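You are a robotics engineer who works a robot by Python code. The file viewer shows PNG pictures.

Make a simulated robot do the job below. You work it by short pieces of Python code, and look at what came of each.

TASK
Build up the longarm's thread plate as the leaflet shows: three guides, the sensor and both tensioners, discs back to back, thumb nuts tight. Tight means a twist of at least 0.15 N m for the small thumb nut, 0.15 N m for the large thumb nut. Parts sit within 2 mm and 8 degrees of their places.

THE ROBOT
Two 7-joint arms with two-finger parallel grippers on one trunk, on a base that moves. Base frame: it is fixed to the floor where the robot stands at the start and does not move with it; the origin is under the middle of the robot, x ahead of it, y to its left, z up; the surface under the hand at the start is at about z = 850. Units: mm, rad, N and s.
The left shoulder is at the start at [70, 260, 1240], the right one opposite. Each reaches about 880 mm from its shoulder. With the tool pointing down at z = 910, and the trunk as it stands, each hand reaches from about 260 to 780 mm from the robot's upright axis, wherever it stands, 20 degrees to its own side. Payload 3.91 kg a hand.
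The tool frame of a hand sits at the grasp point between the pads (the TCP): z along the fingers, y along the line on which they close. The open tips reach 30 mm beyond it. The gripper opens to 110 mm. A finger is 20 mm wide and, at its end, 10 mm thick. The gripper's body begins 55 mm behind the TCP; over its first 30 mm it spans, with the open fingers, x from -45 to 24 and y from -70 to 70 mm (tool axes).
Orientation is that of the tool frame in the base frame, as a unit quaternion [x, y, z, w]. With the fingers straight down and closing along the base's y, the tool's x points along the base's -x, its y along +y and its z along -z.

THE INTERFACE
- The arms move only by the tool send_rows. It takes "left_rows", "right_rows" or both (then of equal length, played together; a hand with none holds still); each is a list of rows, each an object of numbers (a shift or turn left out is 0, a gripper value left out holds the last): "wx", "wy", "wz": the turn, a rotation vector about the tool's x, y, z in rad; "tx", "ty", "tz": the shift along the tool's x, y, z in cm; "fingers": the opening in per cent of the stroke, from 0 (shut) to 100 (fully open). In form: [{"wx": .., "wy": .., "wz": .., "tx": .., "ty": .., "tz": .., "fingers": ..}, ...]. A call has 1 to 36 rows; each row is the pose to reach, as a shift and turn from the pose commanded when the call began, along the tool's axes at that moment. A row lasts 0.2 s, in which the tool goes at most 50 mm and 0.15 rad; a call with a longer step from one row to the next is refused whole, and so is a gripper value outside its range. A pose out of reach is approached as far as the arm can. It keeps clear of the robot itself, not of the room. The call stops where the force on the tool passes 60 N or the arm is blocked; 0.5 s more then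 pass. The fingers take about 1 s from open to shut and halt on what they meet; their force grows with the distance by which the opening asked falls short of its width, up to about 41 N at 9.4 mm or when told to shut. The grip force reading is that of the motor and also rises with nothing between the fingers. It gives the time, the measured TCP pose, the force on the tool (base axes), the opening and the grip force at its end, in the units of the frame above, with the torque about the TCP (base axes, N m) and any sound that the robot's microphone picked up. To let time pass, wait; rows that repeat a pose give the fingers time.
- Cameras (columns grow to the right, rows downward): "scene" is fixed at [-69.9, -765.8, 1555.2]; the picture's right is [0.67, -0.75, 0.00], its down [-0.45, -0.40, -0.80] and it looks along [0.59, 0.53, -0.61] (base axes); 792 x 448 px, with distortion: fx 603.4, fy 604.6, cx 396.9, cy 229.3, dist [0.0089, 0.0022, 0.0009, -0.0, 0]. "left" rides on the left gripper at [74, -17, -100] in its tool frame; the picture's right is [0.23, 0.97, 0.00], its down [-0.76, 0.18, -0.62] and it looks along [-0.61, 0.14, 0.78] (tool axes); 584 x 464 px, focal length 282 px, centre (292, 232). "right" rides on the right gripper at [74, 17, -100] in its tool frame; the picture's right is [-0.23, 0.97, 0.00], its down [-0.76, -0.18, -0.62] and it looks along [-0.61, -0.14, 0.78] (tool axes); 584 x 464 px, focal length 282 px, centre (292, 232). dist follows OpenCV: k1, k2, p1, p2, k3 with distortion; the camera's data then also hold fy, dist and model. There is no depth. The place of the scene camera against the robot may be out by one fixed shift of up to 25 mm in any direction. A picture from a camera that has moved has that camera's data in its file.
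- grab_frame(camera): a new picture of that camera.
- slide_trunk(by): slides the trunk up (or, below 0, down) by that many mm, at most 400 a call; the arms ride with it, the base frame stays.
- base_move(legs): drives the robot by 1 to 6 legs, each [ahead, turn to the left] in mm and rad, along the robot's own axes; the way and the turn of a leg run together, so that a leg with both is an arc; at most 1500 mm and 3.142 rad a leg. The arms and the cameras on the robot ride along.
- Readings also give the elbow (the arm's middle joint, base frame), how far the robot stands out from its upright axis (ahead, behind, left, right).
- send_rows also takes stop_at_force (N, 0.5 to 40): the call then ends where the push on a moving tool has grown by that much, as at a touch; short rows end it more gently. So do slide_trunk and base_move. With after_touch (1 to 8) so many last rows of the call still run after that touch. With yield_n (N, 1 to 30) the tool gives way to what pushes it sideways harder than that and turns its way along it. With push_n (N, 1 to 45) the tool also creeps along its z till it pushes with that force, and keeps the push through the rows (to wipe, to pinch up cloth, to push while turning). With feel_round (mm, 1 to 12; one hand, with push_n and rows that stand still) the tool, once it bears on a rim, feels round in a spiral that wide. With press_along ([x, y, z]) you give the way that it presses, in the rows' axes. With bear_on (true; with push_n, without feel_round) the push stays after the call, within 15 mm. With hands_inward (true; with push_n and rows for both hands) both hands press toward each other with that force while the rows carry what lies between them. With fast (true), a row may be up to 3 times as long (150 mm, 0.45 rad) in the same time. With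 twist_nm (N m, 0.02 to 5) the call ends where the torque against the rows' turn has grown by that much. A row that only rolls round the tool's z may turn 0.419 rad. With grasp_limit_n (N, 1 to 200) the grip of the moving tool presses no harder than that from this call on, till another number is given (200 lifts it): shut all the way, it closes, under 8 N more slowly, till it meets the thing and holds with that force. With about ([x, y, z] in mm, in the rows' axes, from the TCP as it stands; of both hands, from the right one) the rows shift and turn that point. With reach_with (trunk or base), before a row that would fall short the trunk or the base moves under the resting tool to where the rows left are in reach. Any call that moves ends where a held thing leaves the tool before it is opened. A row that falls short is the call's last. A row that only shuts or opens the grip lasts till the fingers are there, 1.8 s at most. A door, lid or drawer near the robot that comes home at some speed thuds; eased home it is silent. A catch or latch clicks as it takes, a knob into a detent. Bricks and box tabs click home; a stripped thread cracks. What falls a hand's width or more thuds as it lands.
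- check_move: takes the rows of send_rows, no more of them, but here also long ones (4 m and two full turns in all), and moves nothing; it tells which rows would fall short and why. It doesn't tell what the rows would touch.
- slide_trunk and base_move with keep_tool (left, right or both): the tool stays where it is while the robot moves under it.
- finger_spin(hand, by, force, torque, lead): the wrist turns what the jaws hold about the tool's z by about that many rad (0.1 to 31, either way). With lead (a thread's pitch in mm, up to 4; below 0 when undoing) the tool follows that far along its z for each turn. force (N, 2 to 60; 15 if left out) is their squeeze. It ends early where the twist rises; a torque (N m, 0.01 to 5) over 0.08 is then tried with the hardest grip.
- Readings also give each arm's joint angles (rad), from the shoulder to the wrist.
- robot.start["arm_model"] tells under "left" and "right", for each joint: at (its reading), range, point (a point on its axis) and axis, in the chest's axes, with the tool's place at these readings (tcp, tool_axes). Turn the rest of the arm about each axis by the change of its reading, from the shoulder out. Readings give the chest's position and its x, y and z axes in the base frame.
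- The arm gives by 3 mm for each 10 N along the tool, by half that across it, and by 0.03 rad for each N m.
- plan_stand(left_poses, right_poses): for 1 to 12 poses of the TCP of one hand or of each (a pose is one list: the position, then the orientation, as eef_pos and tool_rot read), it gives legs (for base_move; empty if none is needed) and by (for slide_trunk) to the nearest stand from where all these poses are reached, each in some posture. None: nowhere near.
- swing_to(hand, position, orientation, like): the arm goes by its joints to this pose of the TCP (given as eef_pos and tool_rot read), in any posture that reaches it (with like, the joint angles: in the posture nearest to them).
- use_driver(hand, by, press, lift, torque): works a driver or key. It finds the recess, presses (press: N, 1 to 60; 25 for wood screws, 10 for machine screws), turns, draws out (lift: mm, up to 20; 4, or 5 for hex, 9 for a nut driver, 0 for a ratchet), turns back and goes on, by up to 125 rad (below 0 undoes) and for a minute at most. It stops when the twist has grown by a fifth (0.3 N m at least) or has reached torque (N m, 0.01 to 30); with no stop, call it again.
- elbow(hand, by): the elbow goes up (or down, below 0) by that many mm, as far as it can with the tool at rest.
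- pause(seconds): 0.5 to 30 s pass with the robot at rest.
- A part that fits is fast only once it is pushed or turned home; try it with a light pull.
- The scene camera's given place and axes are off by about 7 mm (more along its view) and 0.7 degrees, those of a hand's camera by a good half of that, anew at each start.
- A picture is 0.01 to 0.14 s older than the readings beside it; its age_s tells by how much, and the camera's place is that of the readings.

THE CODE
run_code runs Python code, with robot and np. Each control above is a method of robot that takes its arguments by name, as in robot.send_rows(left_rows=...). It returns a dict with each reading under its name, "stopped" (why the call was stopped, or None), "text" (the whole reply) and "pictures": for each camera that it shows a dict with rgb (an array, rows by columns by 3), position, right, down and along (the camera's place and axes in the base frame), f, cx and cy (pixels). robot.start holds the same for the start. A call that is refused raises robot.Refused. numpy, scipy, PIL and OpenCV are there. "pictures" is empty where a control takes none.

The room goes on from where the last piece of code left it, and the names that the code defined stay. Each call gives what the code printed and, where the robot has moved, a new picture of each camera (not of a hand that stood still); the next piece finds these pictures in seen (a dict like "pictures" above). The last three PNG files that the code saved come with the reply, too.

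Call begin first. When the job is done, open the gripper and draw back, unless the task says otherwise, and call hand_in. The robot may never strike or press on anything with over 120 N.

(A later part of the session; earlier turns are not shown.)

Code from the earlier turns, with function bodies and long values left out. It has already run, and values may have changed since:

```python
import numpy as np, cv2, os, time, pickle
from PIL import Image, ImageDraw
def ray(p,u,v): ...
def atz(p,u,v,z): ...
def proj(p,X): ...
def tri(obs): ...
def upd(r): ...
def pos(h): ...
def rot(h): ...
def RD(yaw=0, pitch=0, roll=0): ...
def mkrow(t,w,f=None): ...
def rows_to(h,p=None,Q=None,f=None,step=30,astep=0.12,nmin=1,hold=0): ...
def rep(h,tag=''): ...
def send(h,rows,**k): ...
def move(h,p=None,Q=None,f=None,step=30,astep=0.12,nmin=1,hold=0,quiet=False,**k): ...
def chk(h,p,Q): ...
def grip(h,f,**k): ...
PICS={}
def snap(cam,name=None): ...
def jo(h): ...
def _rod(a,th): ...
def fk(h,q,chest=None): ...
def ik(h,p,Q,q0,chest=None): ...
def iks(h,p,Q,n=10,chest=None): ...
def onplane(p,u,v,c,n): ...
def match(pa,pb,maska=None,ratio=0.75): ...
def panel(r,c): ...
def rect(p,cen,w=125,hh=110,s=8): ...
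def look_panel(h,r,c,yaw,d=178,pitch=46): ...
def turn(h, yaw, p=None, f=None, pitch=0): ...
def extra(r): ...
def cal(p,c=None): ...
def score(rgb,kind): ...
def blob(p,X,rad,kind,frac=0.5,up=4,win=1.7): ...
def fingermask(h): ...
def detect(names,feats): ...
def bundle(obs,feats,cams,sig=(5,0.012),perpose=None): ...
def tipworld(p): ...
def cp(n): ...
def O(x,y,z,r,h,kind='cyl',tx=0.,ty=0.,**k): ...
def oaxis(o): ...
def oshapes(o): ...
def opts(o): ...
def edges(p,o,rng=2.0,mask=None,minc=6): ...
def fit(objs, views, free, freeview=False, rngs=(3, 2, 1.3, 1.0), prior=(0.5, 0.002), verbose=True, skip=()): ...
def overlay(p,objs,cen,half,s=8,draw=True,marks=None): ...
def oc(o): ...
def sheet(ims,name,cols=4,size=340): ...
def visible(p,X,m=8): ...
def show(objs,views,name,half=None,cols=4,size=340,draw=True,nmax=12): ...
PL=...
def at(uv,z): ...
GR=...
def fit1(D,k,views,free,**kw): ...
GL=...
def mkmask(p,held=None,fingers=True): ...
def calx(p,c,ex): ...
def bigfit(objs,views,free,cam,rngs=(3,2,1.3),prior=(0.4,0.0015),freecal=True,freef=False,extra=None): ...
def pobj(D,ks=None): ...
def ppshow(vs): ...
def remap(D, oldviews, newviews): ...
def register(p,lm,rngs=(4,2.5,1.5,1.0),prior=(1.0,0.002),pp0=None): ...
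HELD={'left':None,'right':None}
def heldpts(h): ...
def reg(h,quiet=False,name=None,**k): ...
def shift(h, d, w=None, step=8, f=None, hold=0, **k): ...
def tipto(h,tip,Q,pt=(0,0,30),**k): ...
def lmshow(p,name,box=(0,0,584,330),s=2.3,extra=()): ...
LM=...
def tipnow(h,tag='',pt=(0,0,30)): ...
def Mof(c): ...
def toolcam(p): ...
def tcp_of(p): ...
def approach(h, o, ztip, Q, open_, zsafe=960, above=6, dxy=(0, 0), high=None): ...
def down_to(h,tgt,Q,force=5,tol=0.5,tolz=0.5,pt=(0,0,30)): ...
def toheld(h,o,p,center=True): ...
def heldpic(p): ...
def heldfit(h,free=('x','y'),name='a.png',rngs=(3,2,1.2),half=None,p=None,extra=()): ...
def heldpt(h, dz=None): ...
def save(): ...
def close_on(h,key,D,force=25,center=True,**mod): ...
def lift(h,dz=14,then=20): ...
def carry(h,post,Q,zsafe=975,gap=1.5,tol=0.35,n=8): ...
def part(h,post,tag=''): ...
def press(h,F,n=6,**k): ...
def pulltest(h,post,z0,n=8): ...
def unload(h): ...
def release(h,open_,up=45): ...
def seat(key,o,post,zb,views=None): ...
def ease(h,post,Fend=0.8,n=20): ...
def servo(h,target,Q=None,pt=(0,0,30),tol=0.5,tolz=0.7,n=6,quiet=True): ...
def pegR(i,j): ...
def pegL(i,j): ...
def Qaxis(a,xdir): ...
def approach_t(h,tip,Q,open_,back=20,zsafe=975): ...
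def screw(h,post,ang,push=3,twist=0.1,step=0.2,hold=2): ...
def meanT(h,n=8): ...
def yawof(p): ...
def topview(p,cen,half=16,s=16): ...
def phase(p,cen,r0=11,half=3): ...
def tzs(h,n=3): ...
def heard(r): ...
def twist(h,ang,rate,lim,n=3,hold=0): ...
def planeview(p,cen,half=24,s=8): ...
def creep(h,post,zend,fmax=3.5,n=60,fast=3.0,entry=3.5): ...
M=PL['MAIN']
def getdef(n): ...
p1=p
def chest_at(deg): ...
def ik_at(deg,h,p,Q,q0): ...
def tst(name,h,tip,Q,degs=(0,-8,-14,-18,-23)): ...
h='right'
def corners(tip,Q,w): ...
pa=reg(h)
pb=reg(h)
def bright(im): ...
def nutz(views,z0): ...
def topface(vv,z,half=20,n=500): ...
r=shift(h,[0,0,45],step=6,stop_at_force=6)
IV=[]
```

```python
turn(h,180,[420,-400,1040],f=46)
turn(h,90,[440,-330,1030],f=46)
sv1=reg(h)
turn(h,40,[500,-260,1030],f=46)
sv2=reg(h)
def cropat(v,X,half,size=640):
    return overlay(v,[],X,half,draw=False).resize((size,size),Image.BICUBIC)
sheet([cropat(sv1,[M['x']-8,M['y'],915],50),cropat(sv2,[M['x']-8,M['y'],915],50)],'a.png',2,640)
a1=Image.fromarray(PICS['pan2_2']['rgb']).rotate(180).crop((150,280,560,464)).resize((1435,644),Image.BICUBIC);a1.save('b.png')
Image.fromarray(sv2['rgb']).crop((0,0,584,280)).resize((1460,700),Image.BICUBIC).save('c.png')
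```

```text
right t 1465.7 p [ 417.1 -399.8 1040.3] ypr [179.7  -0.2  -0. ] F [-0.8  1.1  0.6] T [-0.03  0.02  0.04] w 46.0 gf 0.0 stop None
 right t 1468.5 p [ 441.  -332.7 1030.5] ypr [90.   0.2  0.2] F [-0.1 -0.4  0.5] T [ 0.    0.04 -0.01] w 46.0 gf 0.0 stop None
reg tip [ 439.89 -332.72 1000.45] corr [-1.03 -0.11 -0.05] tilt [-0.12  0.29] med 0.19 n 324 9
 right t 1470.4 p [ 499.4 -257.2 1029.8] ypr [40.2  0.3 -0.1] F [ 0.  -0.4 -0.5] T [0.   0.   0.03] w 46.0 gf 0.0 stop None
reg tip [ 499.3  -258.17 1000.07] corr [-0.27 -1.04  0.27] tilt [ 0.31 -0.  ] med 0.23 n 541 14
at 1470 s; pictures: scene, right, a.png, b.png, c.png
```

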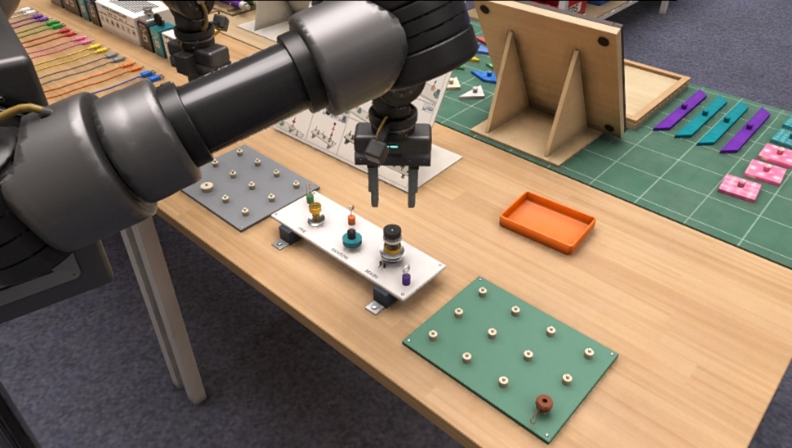

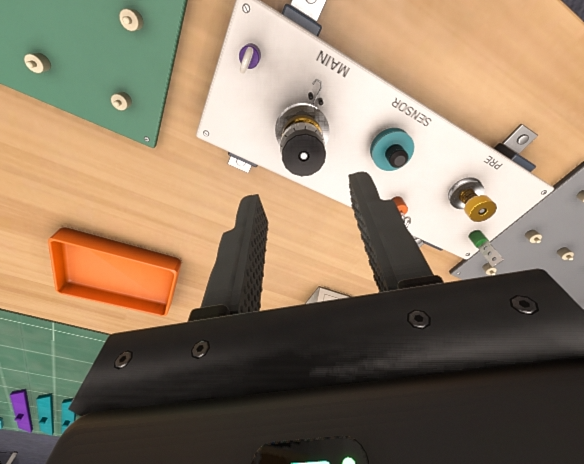

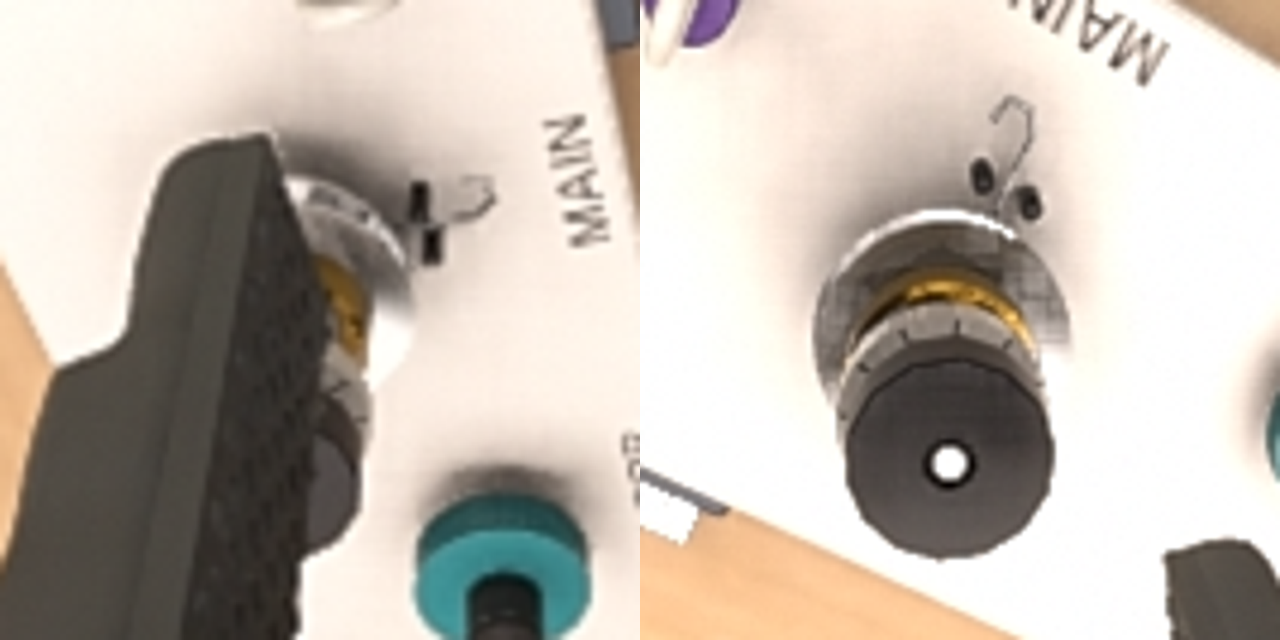

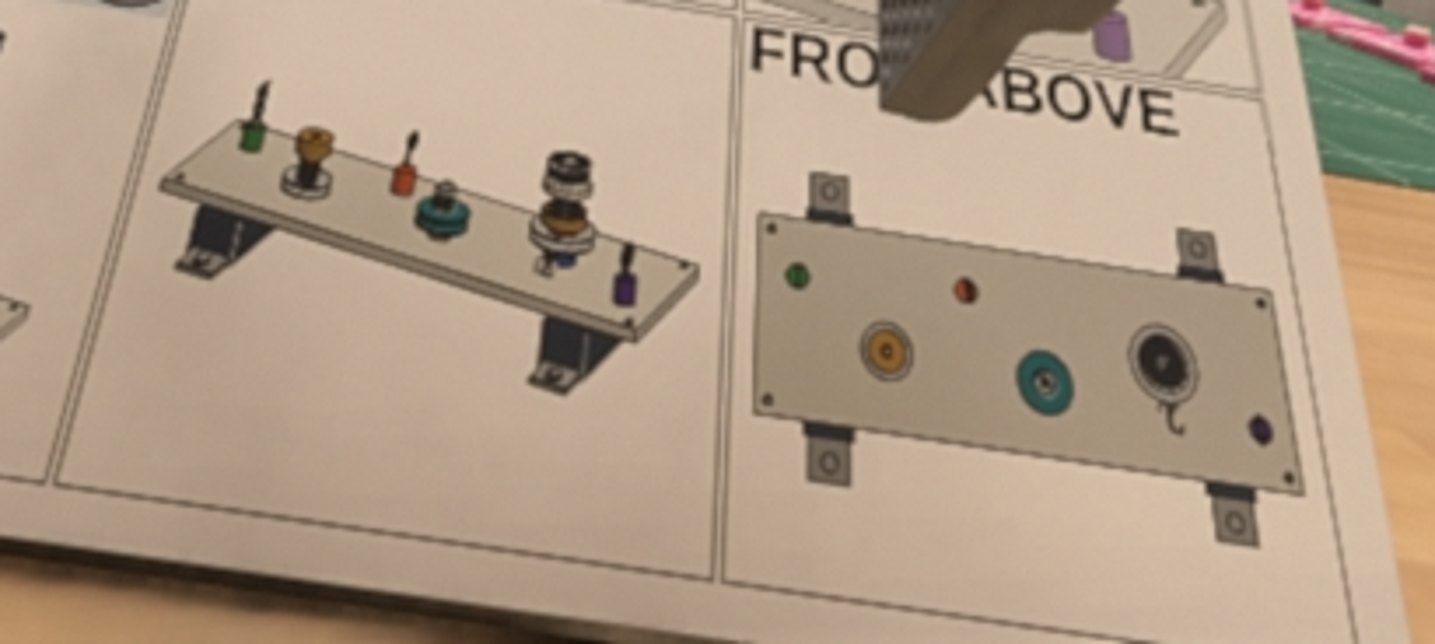

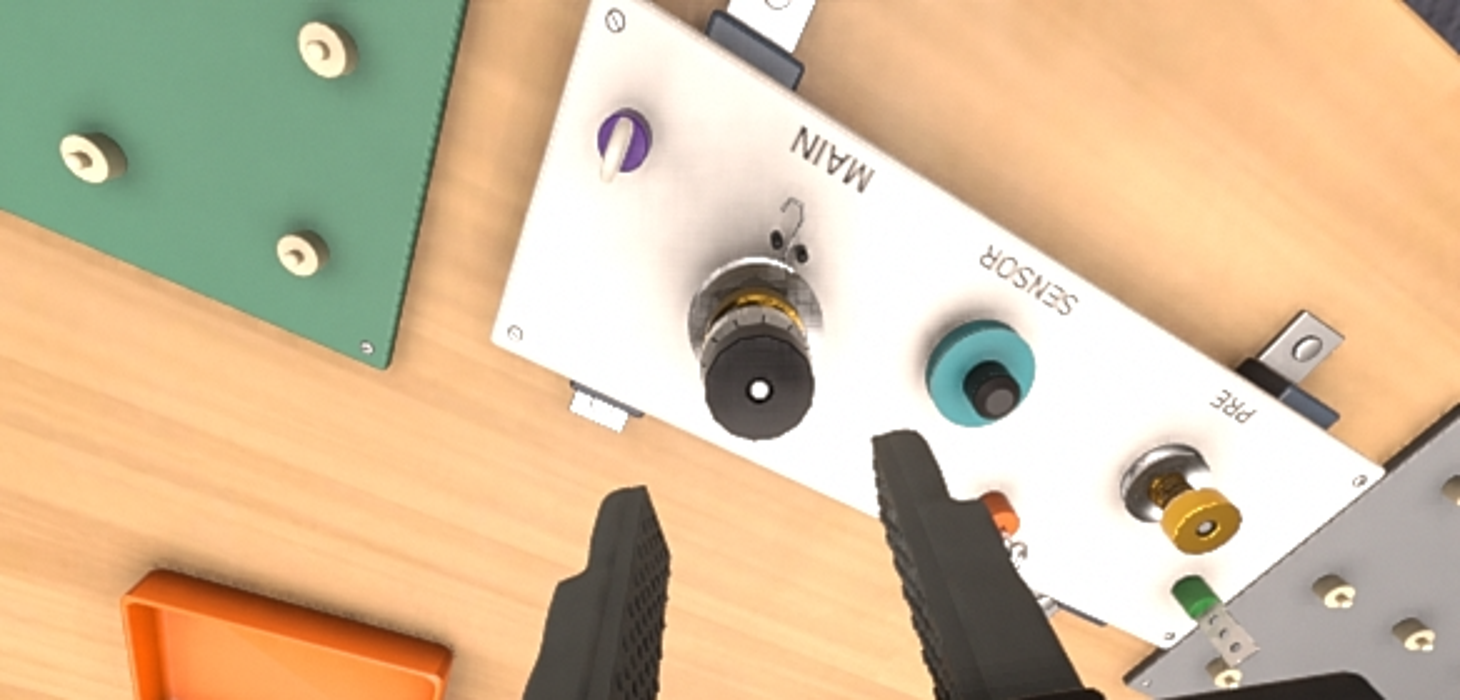

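```python
turn(h,120,[470,-330,1040],f=60)
turn(h,180,[470,-330,1040],f=60)
# low side views: tilt the hand so that its camera looks along the table
side=[]
for yaw,pitch,tcp in((110,0,(470,-215,1012)),):
    pass
Qs=Qaxis(np.array([0,-np.sin(np.radians(20)),np.cos(np.radians(20))]),[0,-1])
tcp=np.array([478,-365,965.])
print(ik(h,tcp,Qs,jo(h)+np.r_[0,0,0,0,0,0,1.5]))
turn(h,90,[478,-375,1040],f=80)
move(h,tcp+[0,0,40],Qs);move(h,tcp,Qs,step=10,stop_at_force=5)
sA=reg(h)
Image.fromarray(sA['rgb']).crop((160,60,440,300)).resize((1120,960),Image.BICUBIC).save('a.png')
VV=IV+[sv1,sv2]
for k in('green','orange','purple','cap','teal','snut'):
    o0=LM[k];o=dict(o0)
    fit({k:o},[v for v in VV if visible(v,oc(o))],{k:['x','y','z']},rngs=(2,1.3,1))
    print('     change since placed',np.round(oc(o)-oc(o0),2))
for k,o in(('nut',O(M['x'],M['y'],951.3,14.77,9.49,rh=3.5)),):
    fit({k:o},[v for v in VV if visible(v,oc(o))],{k:['x','y','z','tx','ty']},rngs=(2,1.3,1))
```

```text
right t 1473.1 p [ 470.4 -328.7 1040.1] ypr [120.2   0.1   0.1] F [ 0.  -0.1 -0.6] T [ 0.04 -0.01 -0.02] w 60.1 gf 0.1 stop None
 right t 1475.0 p [ 469.3 -331.  1041. ] ypr [179.7   0.2   0.2] F [ 0.  -0.5  0.1] T [ 0.02 -0.03  0.03] w 60.1 gf 0.1 stop None
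(array([ 1.63,  0.69, -1.84,  1.58, -1.12,  0.31,  0.71]), np.float64(1.2710574864626038e-13), np.float64(0.3503794171106347))
 right t 1477.8 p [ 479.2 -375.2 1039.2] ypr [90. -0.  0.] F [0.5 0.2 0. ] T [ 0.02  0.01 -0.03] w 80.0 gf 0.0 stop None
 right t 1479.1 p [ 477.  -366.3 1005.9] ypr [90.1 19.9 -0.3] F [-0.5  1.   0.4] T [-0.01  0.02 -0.01] w 80.0 gf 0.2 stop None
 right t 1481.2 p [ 478.5 -362.3  964.1] ypr [89.9 20.3 -0.1] F [-0.8  0.5  0.3] T [0.07 0.02 0.01] w 80.0 gf 0.1 stop None
reg tip [ 477.69 -353.83  936.07] corr [-0.86 -1.92  0.11] tilt [-0.13 19.94] med 0.19 n 344 8
green   x=514.80 y=-31.16 z=903.38 | n 144 med|r| 0.19
     change since placed [-0.12  0.58 -0.37]
orange  x=520.52 y=-137.47 z=903.93 | n 125 med|r| 0.17
     change since placed [ 0.01  0.05 -0.03]
purple  x=467.82 y=-315.07 z=903.03 | n 218 med|r| 0.14
     change since placed [-0.07  0.11 -0.24]
cap     x=476.39 y=-183.18 z=921.19 | n 274 med|r| 0.15
     change since placed [-0.    0.13  1.11]
teal    x=476.58 y=-183.66 z=905.59 | n 685 med|r| 0.20
     change since placed [ 0.19 -0.35 -0.11]
snut    x=481.16 y=-86.94 z=924.54 | n 112 med|r| 0.42
     change since placed [ 0.37 -0.45  1.94]
nut     x=496.05 y=-259.15 z=951.75 tx=0.004 ty=0.011 | n 316 med|r| 0.28
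at 1481 s; pictures: scene, right, a.png
```

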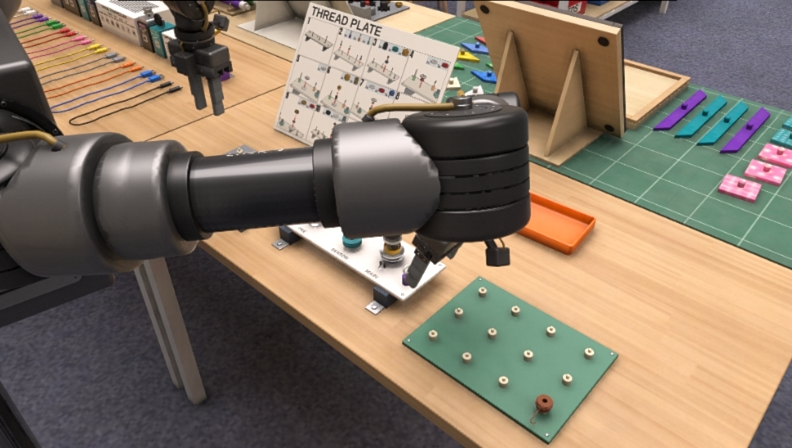

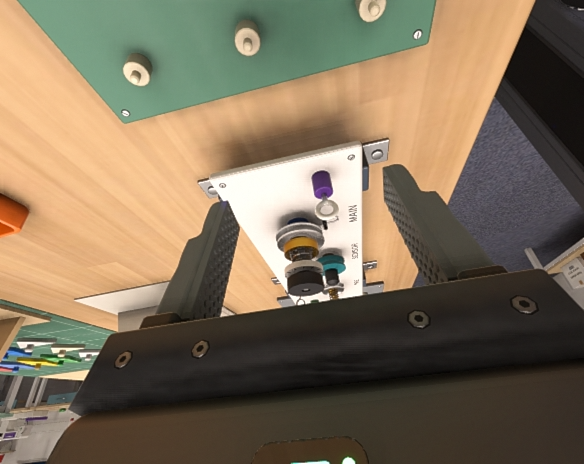

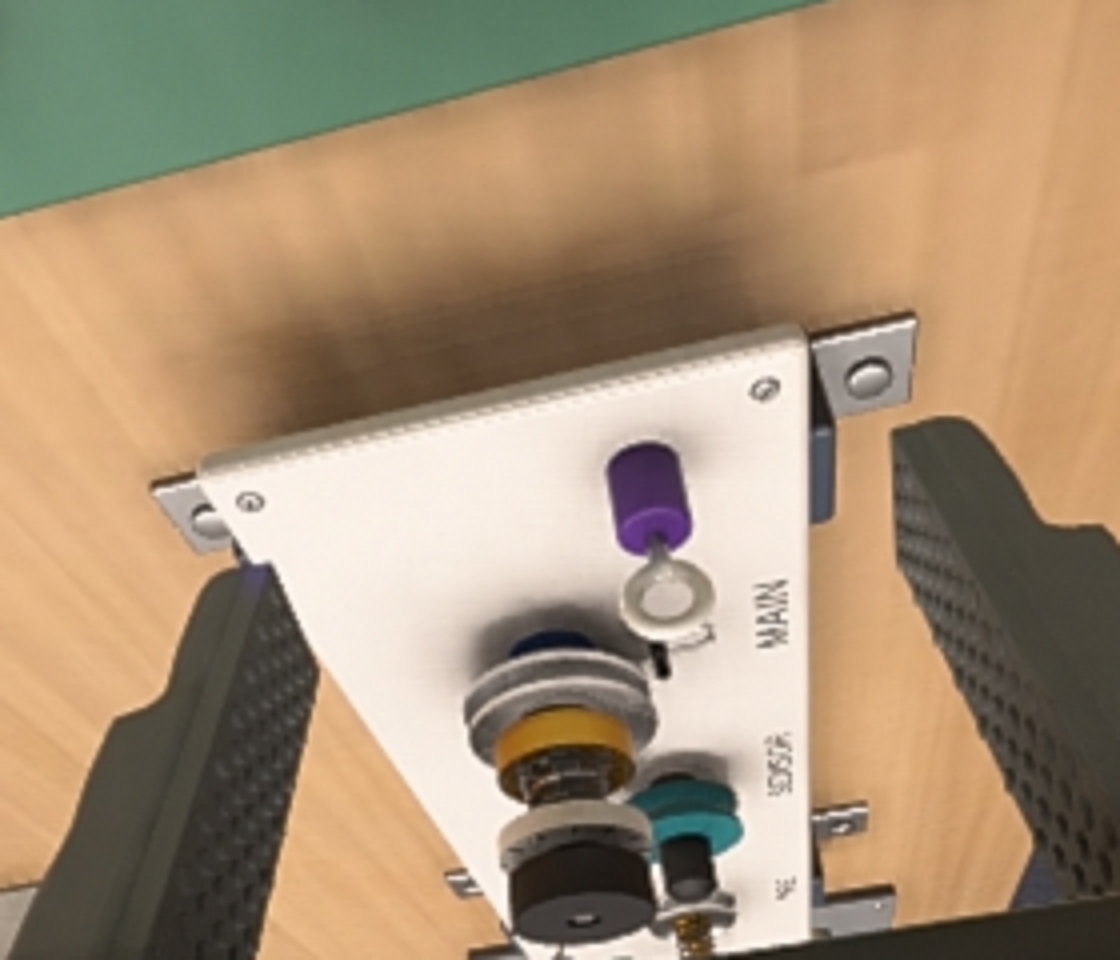

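```python
shift(h,[0,-10,70],step=15)
move(h,pos(h)+[0,0,10],RD(90))
turn(h,180,[480,-300,1045],f=60)
print(LM['snut'],LM['cap'],{k:(round(v['x'],2),round(v['y'],2),round(v['z'],2)) for k,v in PL.items()},sep='\n')
P=PL['PRE']
CV=[]
for yaw,pp in((180,(490,-150,1005)),(180,(530,-110,1000)),(130,(470,-140,1005)),(230,(490,-130,1005))):
    turn(h,yaw,[pp[0],pp[1],pp[2]+(40 if not CV else 0)],f=80)
    if not CV: turn(h,yaw,pp,f=80)
    CV.append(reg(h,quiet=True))
o=dict(LM['snut']);o.update(x=P['x'],y=P['y'],z=923.5)
fit({'s':o},[v for v in CV if visible(v,oc(o))],{'s':['x','y','z','r','h']},rngs=(2,1.3,1))
oc_=dict(LM['cap']);fit({'c':oc_},[v for v in CV if visible(v,oc(oc_))],{'c':['x','y','z','r','h']},rngs=(2,1.3,1))
sheet([overlay(v,[o],oc(o)-[0,0,12],26) for v in CV]+[overlay(v,[oc_,LM['teal']],oc(oc_)-[0,0,12],26) for v in CV],'a.png',4,400)
```

```text
right t 1483.8 p [ 479.9 -372.4 1044.4] ypr [89.8  0.1  0.1] F [-0.5 -0.2  0.3] T [-0.01  0.01  0.01] w 80.0 gf 0.1 stop None
 right t 1486.9 p [ 478.  -301.  1044.4] ypr [-179.5    0.5    0.2] F [ 0.1  0.2 -0.5] T [-0.01  0.    0.01] w 60.1 gf 0.0 stop None
{'x': 480.7825555978761, 'y': -86.48092298340366, 'z': 922.6, 'r': 11.0, 'h': 9.0, 'kind': 'cyl', 'tx': 0.0, 'ty': 0.0}
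{'x': 476.39197311442047, 'y': -183.3040382775502, 'z': 920.0819663863134, 'r': 7.2391909955680225, 'h': 14.281966386313503, 'kind': 'cap', 'tx': 0.0, 'ty': 0.0, 'r2': 5.842638129095019, 'c': 1.7989548650806788}
{'G': (514.91, -31.74, 898.17), 'PRE': (480.78, -86.48, 921.93), 'O': (520.51, -137.52, 897.88), 'SEN': (476.39, -183.3, 916.44), 'MAIN': (496.11, -259.29, 950.71), 'P': (467.9, -315.18, 897.94), 'k1': (472.14, -254.68, 895.99), 'k2': (472.13, -263.65, 896.02), 's1': (539.9, -14.84, 888.17), 's2': (538.81, -328.52, 887.93), 's3': (446.09, -14.41, 888.2), 's4': (444.9, -328.06, 887.98)}
 right t 1488.6 p [ 492.2 -149.4 1044.1] ypr [179.8  -0.    0.1] F [ 0.3 -0.4  0.8] T [ 0.01 -0.01  0.02] w 80.0 gf 0.0 stop None
 right t 1489.4 p [ 489.8 -148.8 1005.7] ypr [179.9  -0.    0. ] F [-0.5  0.4 -0.7] T [-0.01 -0.01 -0.01] w 80.0 gf 0.1 stop None
 right t 1490.4 p [ 530.2 -111.7  997.7] ypr [-179.8   -0.1   -0.1] F [ 0.5 -0.6  0.7] T [-0.01 -0.01 -0.01] w 80.0 gf 0.0 stop None
 right t 1492.4 p [ 468.5 -139.  1006.7] ypr [130.2  -0.2  -0.2] F [ 0.1 -1.  -0.2] T [0.01 0.01 0.04] w 80.0 gf 0.2 stop None
 right t 1495.4 p [ 489.9 -129.3 1005.5] ypr [-130.4    0.2    0.1] F [-0.7  0.3  0.4] T [0.03 0.02 0.01] w 80.0 gf 0.0 stop None
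s       x=480.81 y=-86.23 z=923.82 r=11.28 h=10.66 | n 224 med|r| 0.22
c       x=476.35 y=-183.04 z=921.67 r=7.28 h=14.96 | n 156 med|r| 0.17
at 1495 s; pictures: scene, right, a.png
```

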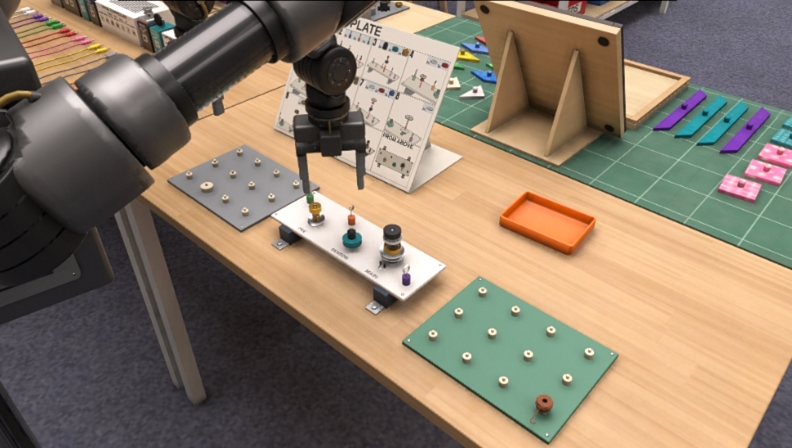

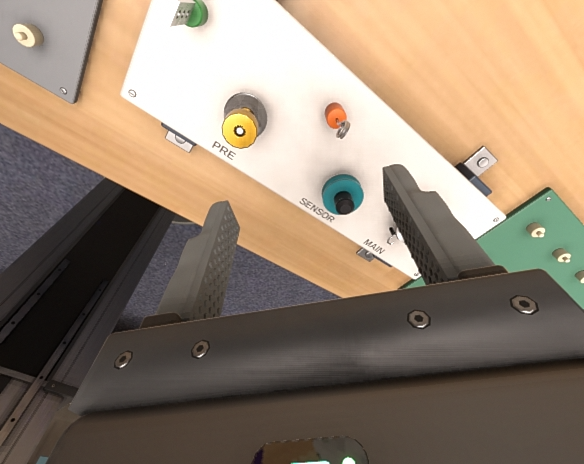

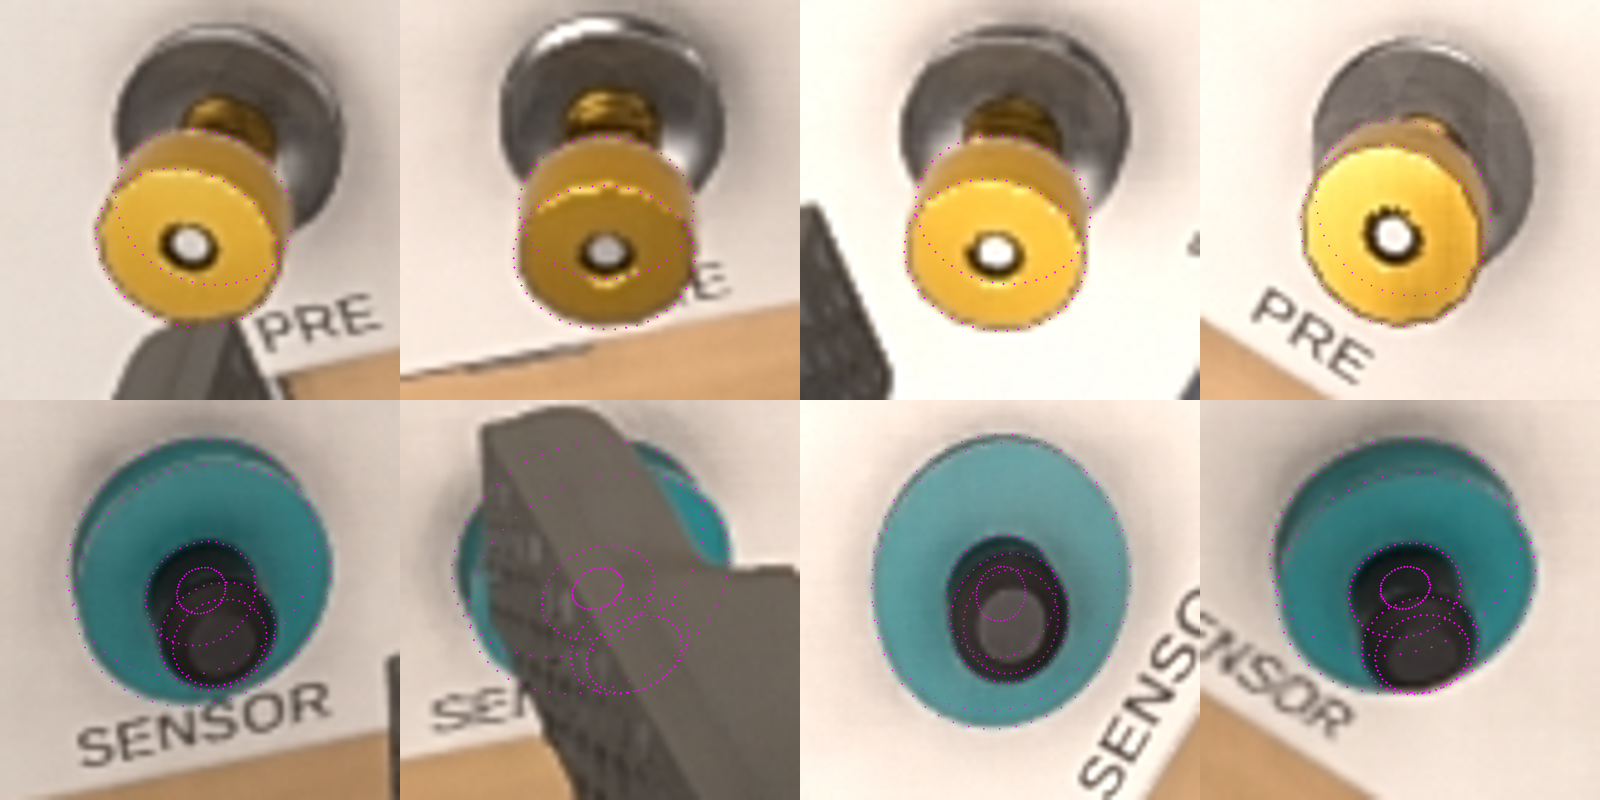

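```python
for D_ in(GL,GR):
    if 'cap' in D_: print(D_['cap'])
print(LM['teal'])
capt=dict([D_['cap'] for D_ in(GL,GR) if 'cap' in D_][0])
oo=dict(LM['cap']);oo.update(h=capt['z']-868.2)
fit({'c':oo},[v for v in CV[:1]+CV[2:]+[sA]+IV[:2]+[sv2]],{'c':['x','y','z']},rngs=(2,1.3,1));print('cap bottom',oo['z']-oo['h'],'h',oo['h'])
oe=dict(oo);fit({'c':oe},[p1,pa,pb],{'c':['z']},rngs=(2,1.3,1))
sheet([bright(overlay(v,[oo],oc(oo)-[0,0,14],22,draw=dr)) for v in(sA,CV[3]) for dr in(False,True)],'a.png',2,500)
```

```text
{'x': 512.1143146260757, 'y': 227.4801235852019, 'z': 872.3208269588861, 'r': 7.2391909955680225, 'h': 14.281966386313503, 'kind': 'cap', 'tx': 0.0, 'ty': 0.0, 'r2': 5.842638129095019, 'c': 1.7989548650806788}
{'x': 476.39197311442047, 'y': -183.3040382775502, 'z': 905.6999999999999, 'r': 17.01555999323599, 'h': 9.4, 'kind': 'cyl', 'tx': 0.0, 'ty': 0.0, 'rh': 3.240967651710921, 'top': True}
c       x=476.39 y=-183.07 z=921.82 | n 253 med|r| 0.25
cap bottom 917.6967377164158 h 4.120826958886028
c       z=921.33 | n 97 med|r| 0.19
at 1495 s; pictures: a.png
```

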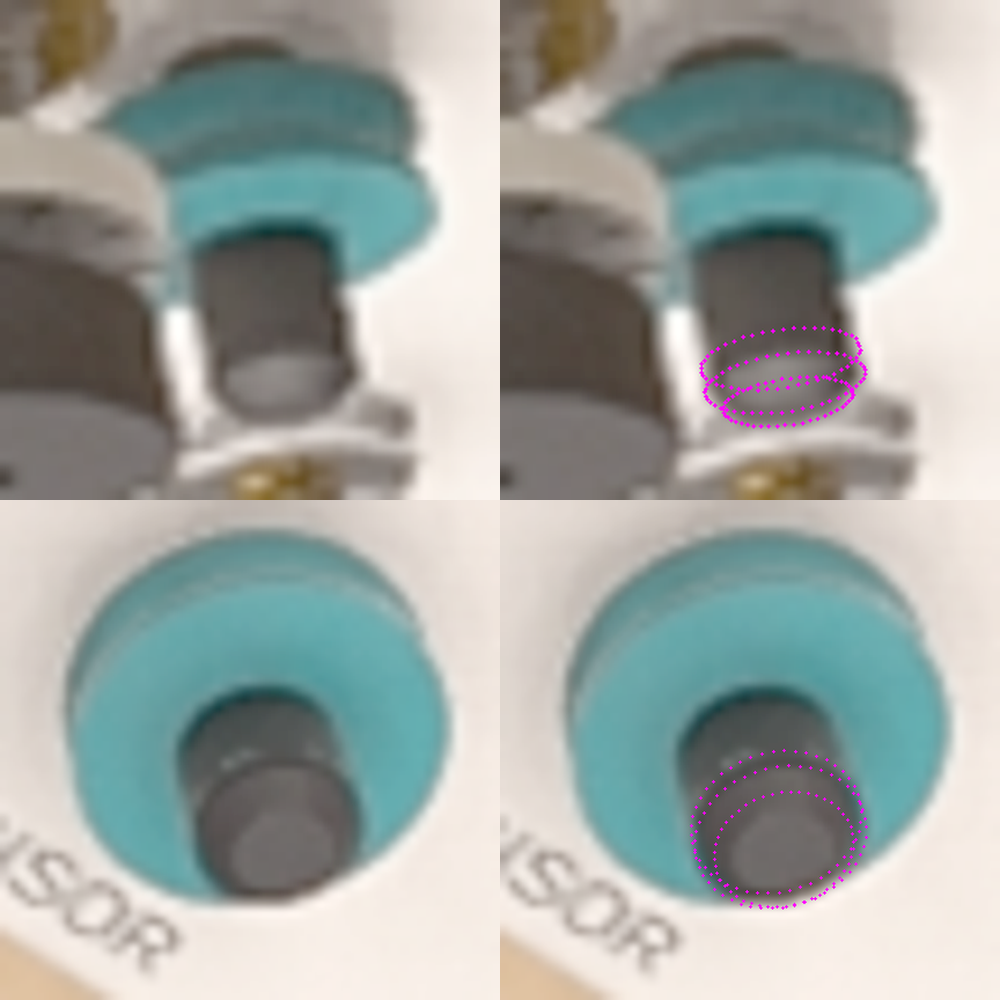

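```python
shift('right',[0,0,70],step=20)
turn('right',180,[450,-300,1090],f=100)
turn('right',180,[400,-480,1120],f=105)
turn('left',180,[430,230,1120],f=105)
r=upd(robot.pause(seconds=2));extra(r)
s=snap('scene')
im0=Image.fromarray(PICS['s0']['rgb']);im1=Image.fromarray(s['rgb'])
W=Image.new('RGB',(792,896));W.paste(im0,(0,0));W.paste(im1,(0,448));W.resize((1188,1344),Image.BICUBIC).save('a.png')
im1.crop((250,165,470,325)).resize((1100,800),Image.BICUBIC).save('b.png');save()
```

```text
right t 1498.7 p [ 451.3 -301.5 1089.9] ypr [-180.    -0.    -0.1] F [-0.2 -0.6  0.1] T [-0.01  0.01  0.02] w 100.0 gf 0.0 stop None
 right t 1500.6 p [ 398.2 -481.2 1120.4] ypr [-179.9   -0.    -0.2] F [ 0.  -0.4  0.4] T [-0.01  0.01  0.  ] w 105.0 gf 0.0 stop None
 left t 1501.9 p [ 432.2  230.8 1117.4] ypr [179.8  -0.    0. ] F [-0.4 -0.6 -0.1] T [-0.03 -0.02 -0.01] w 104.7 gf 0.0 stop None
at 1504 s; pictures: scene, right, left, a.png, b.png
```

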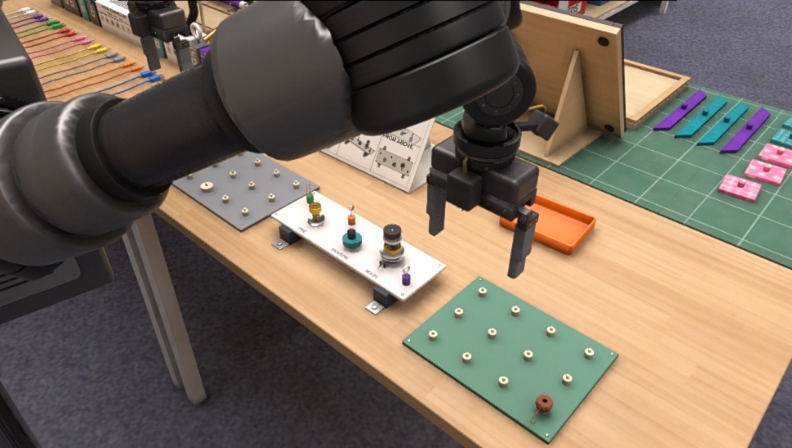

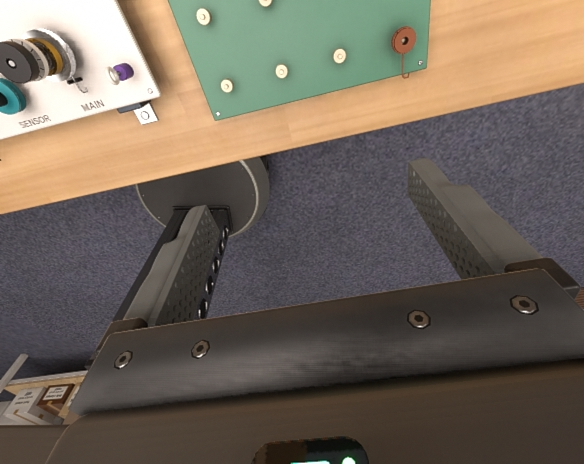

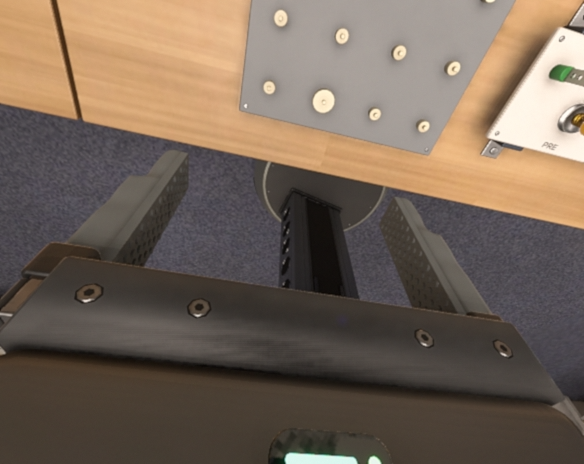

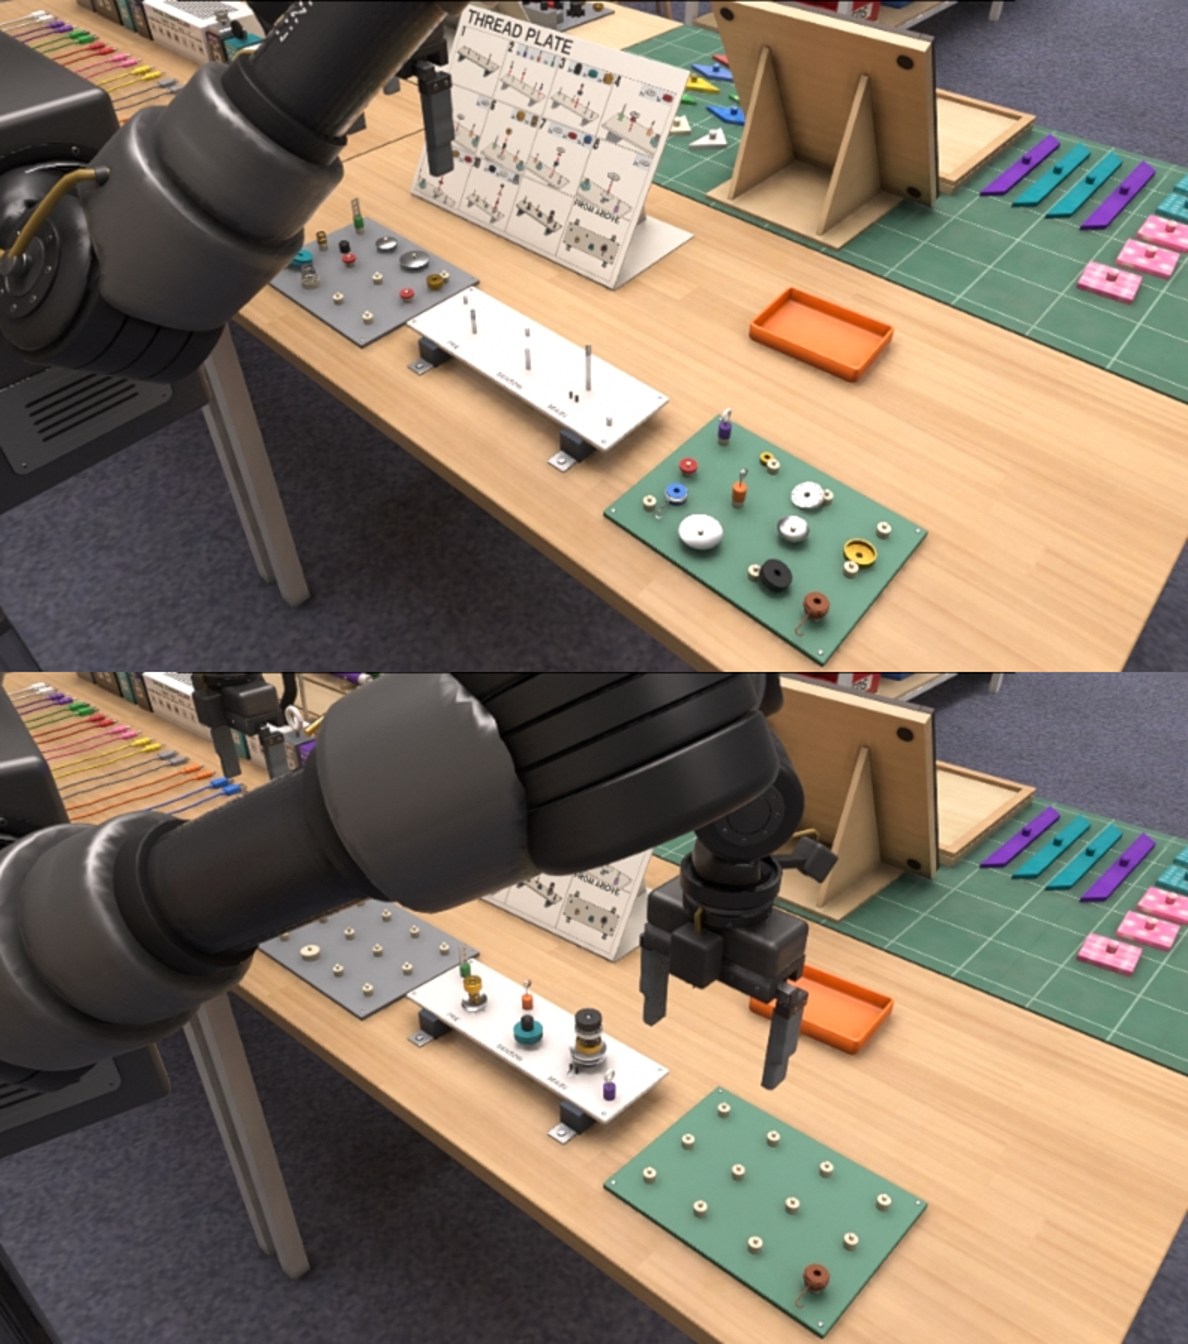

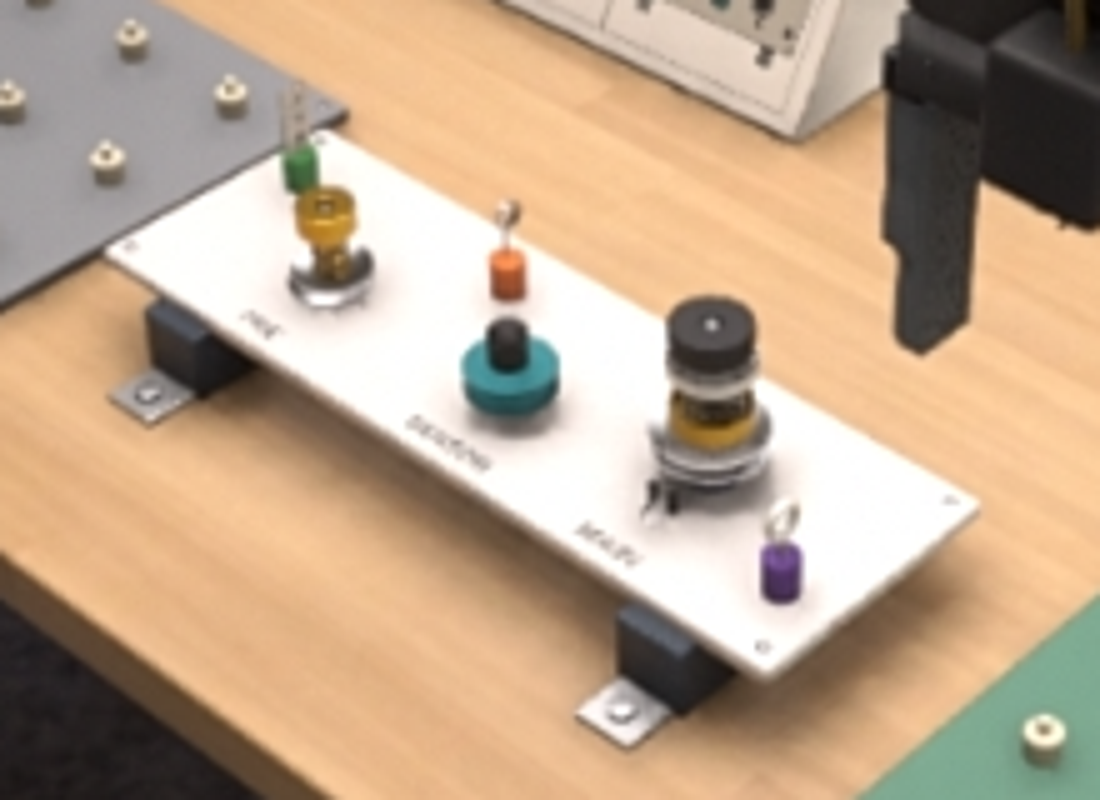

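Request:
hand_in()

```text
Handed in.
```

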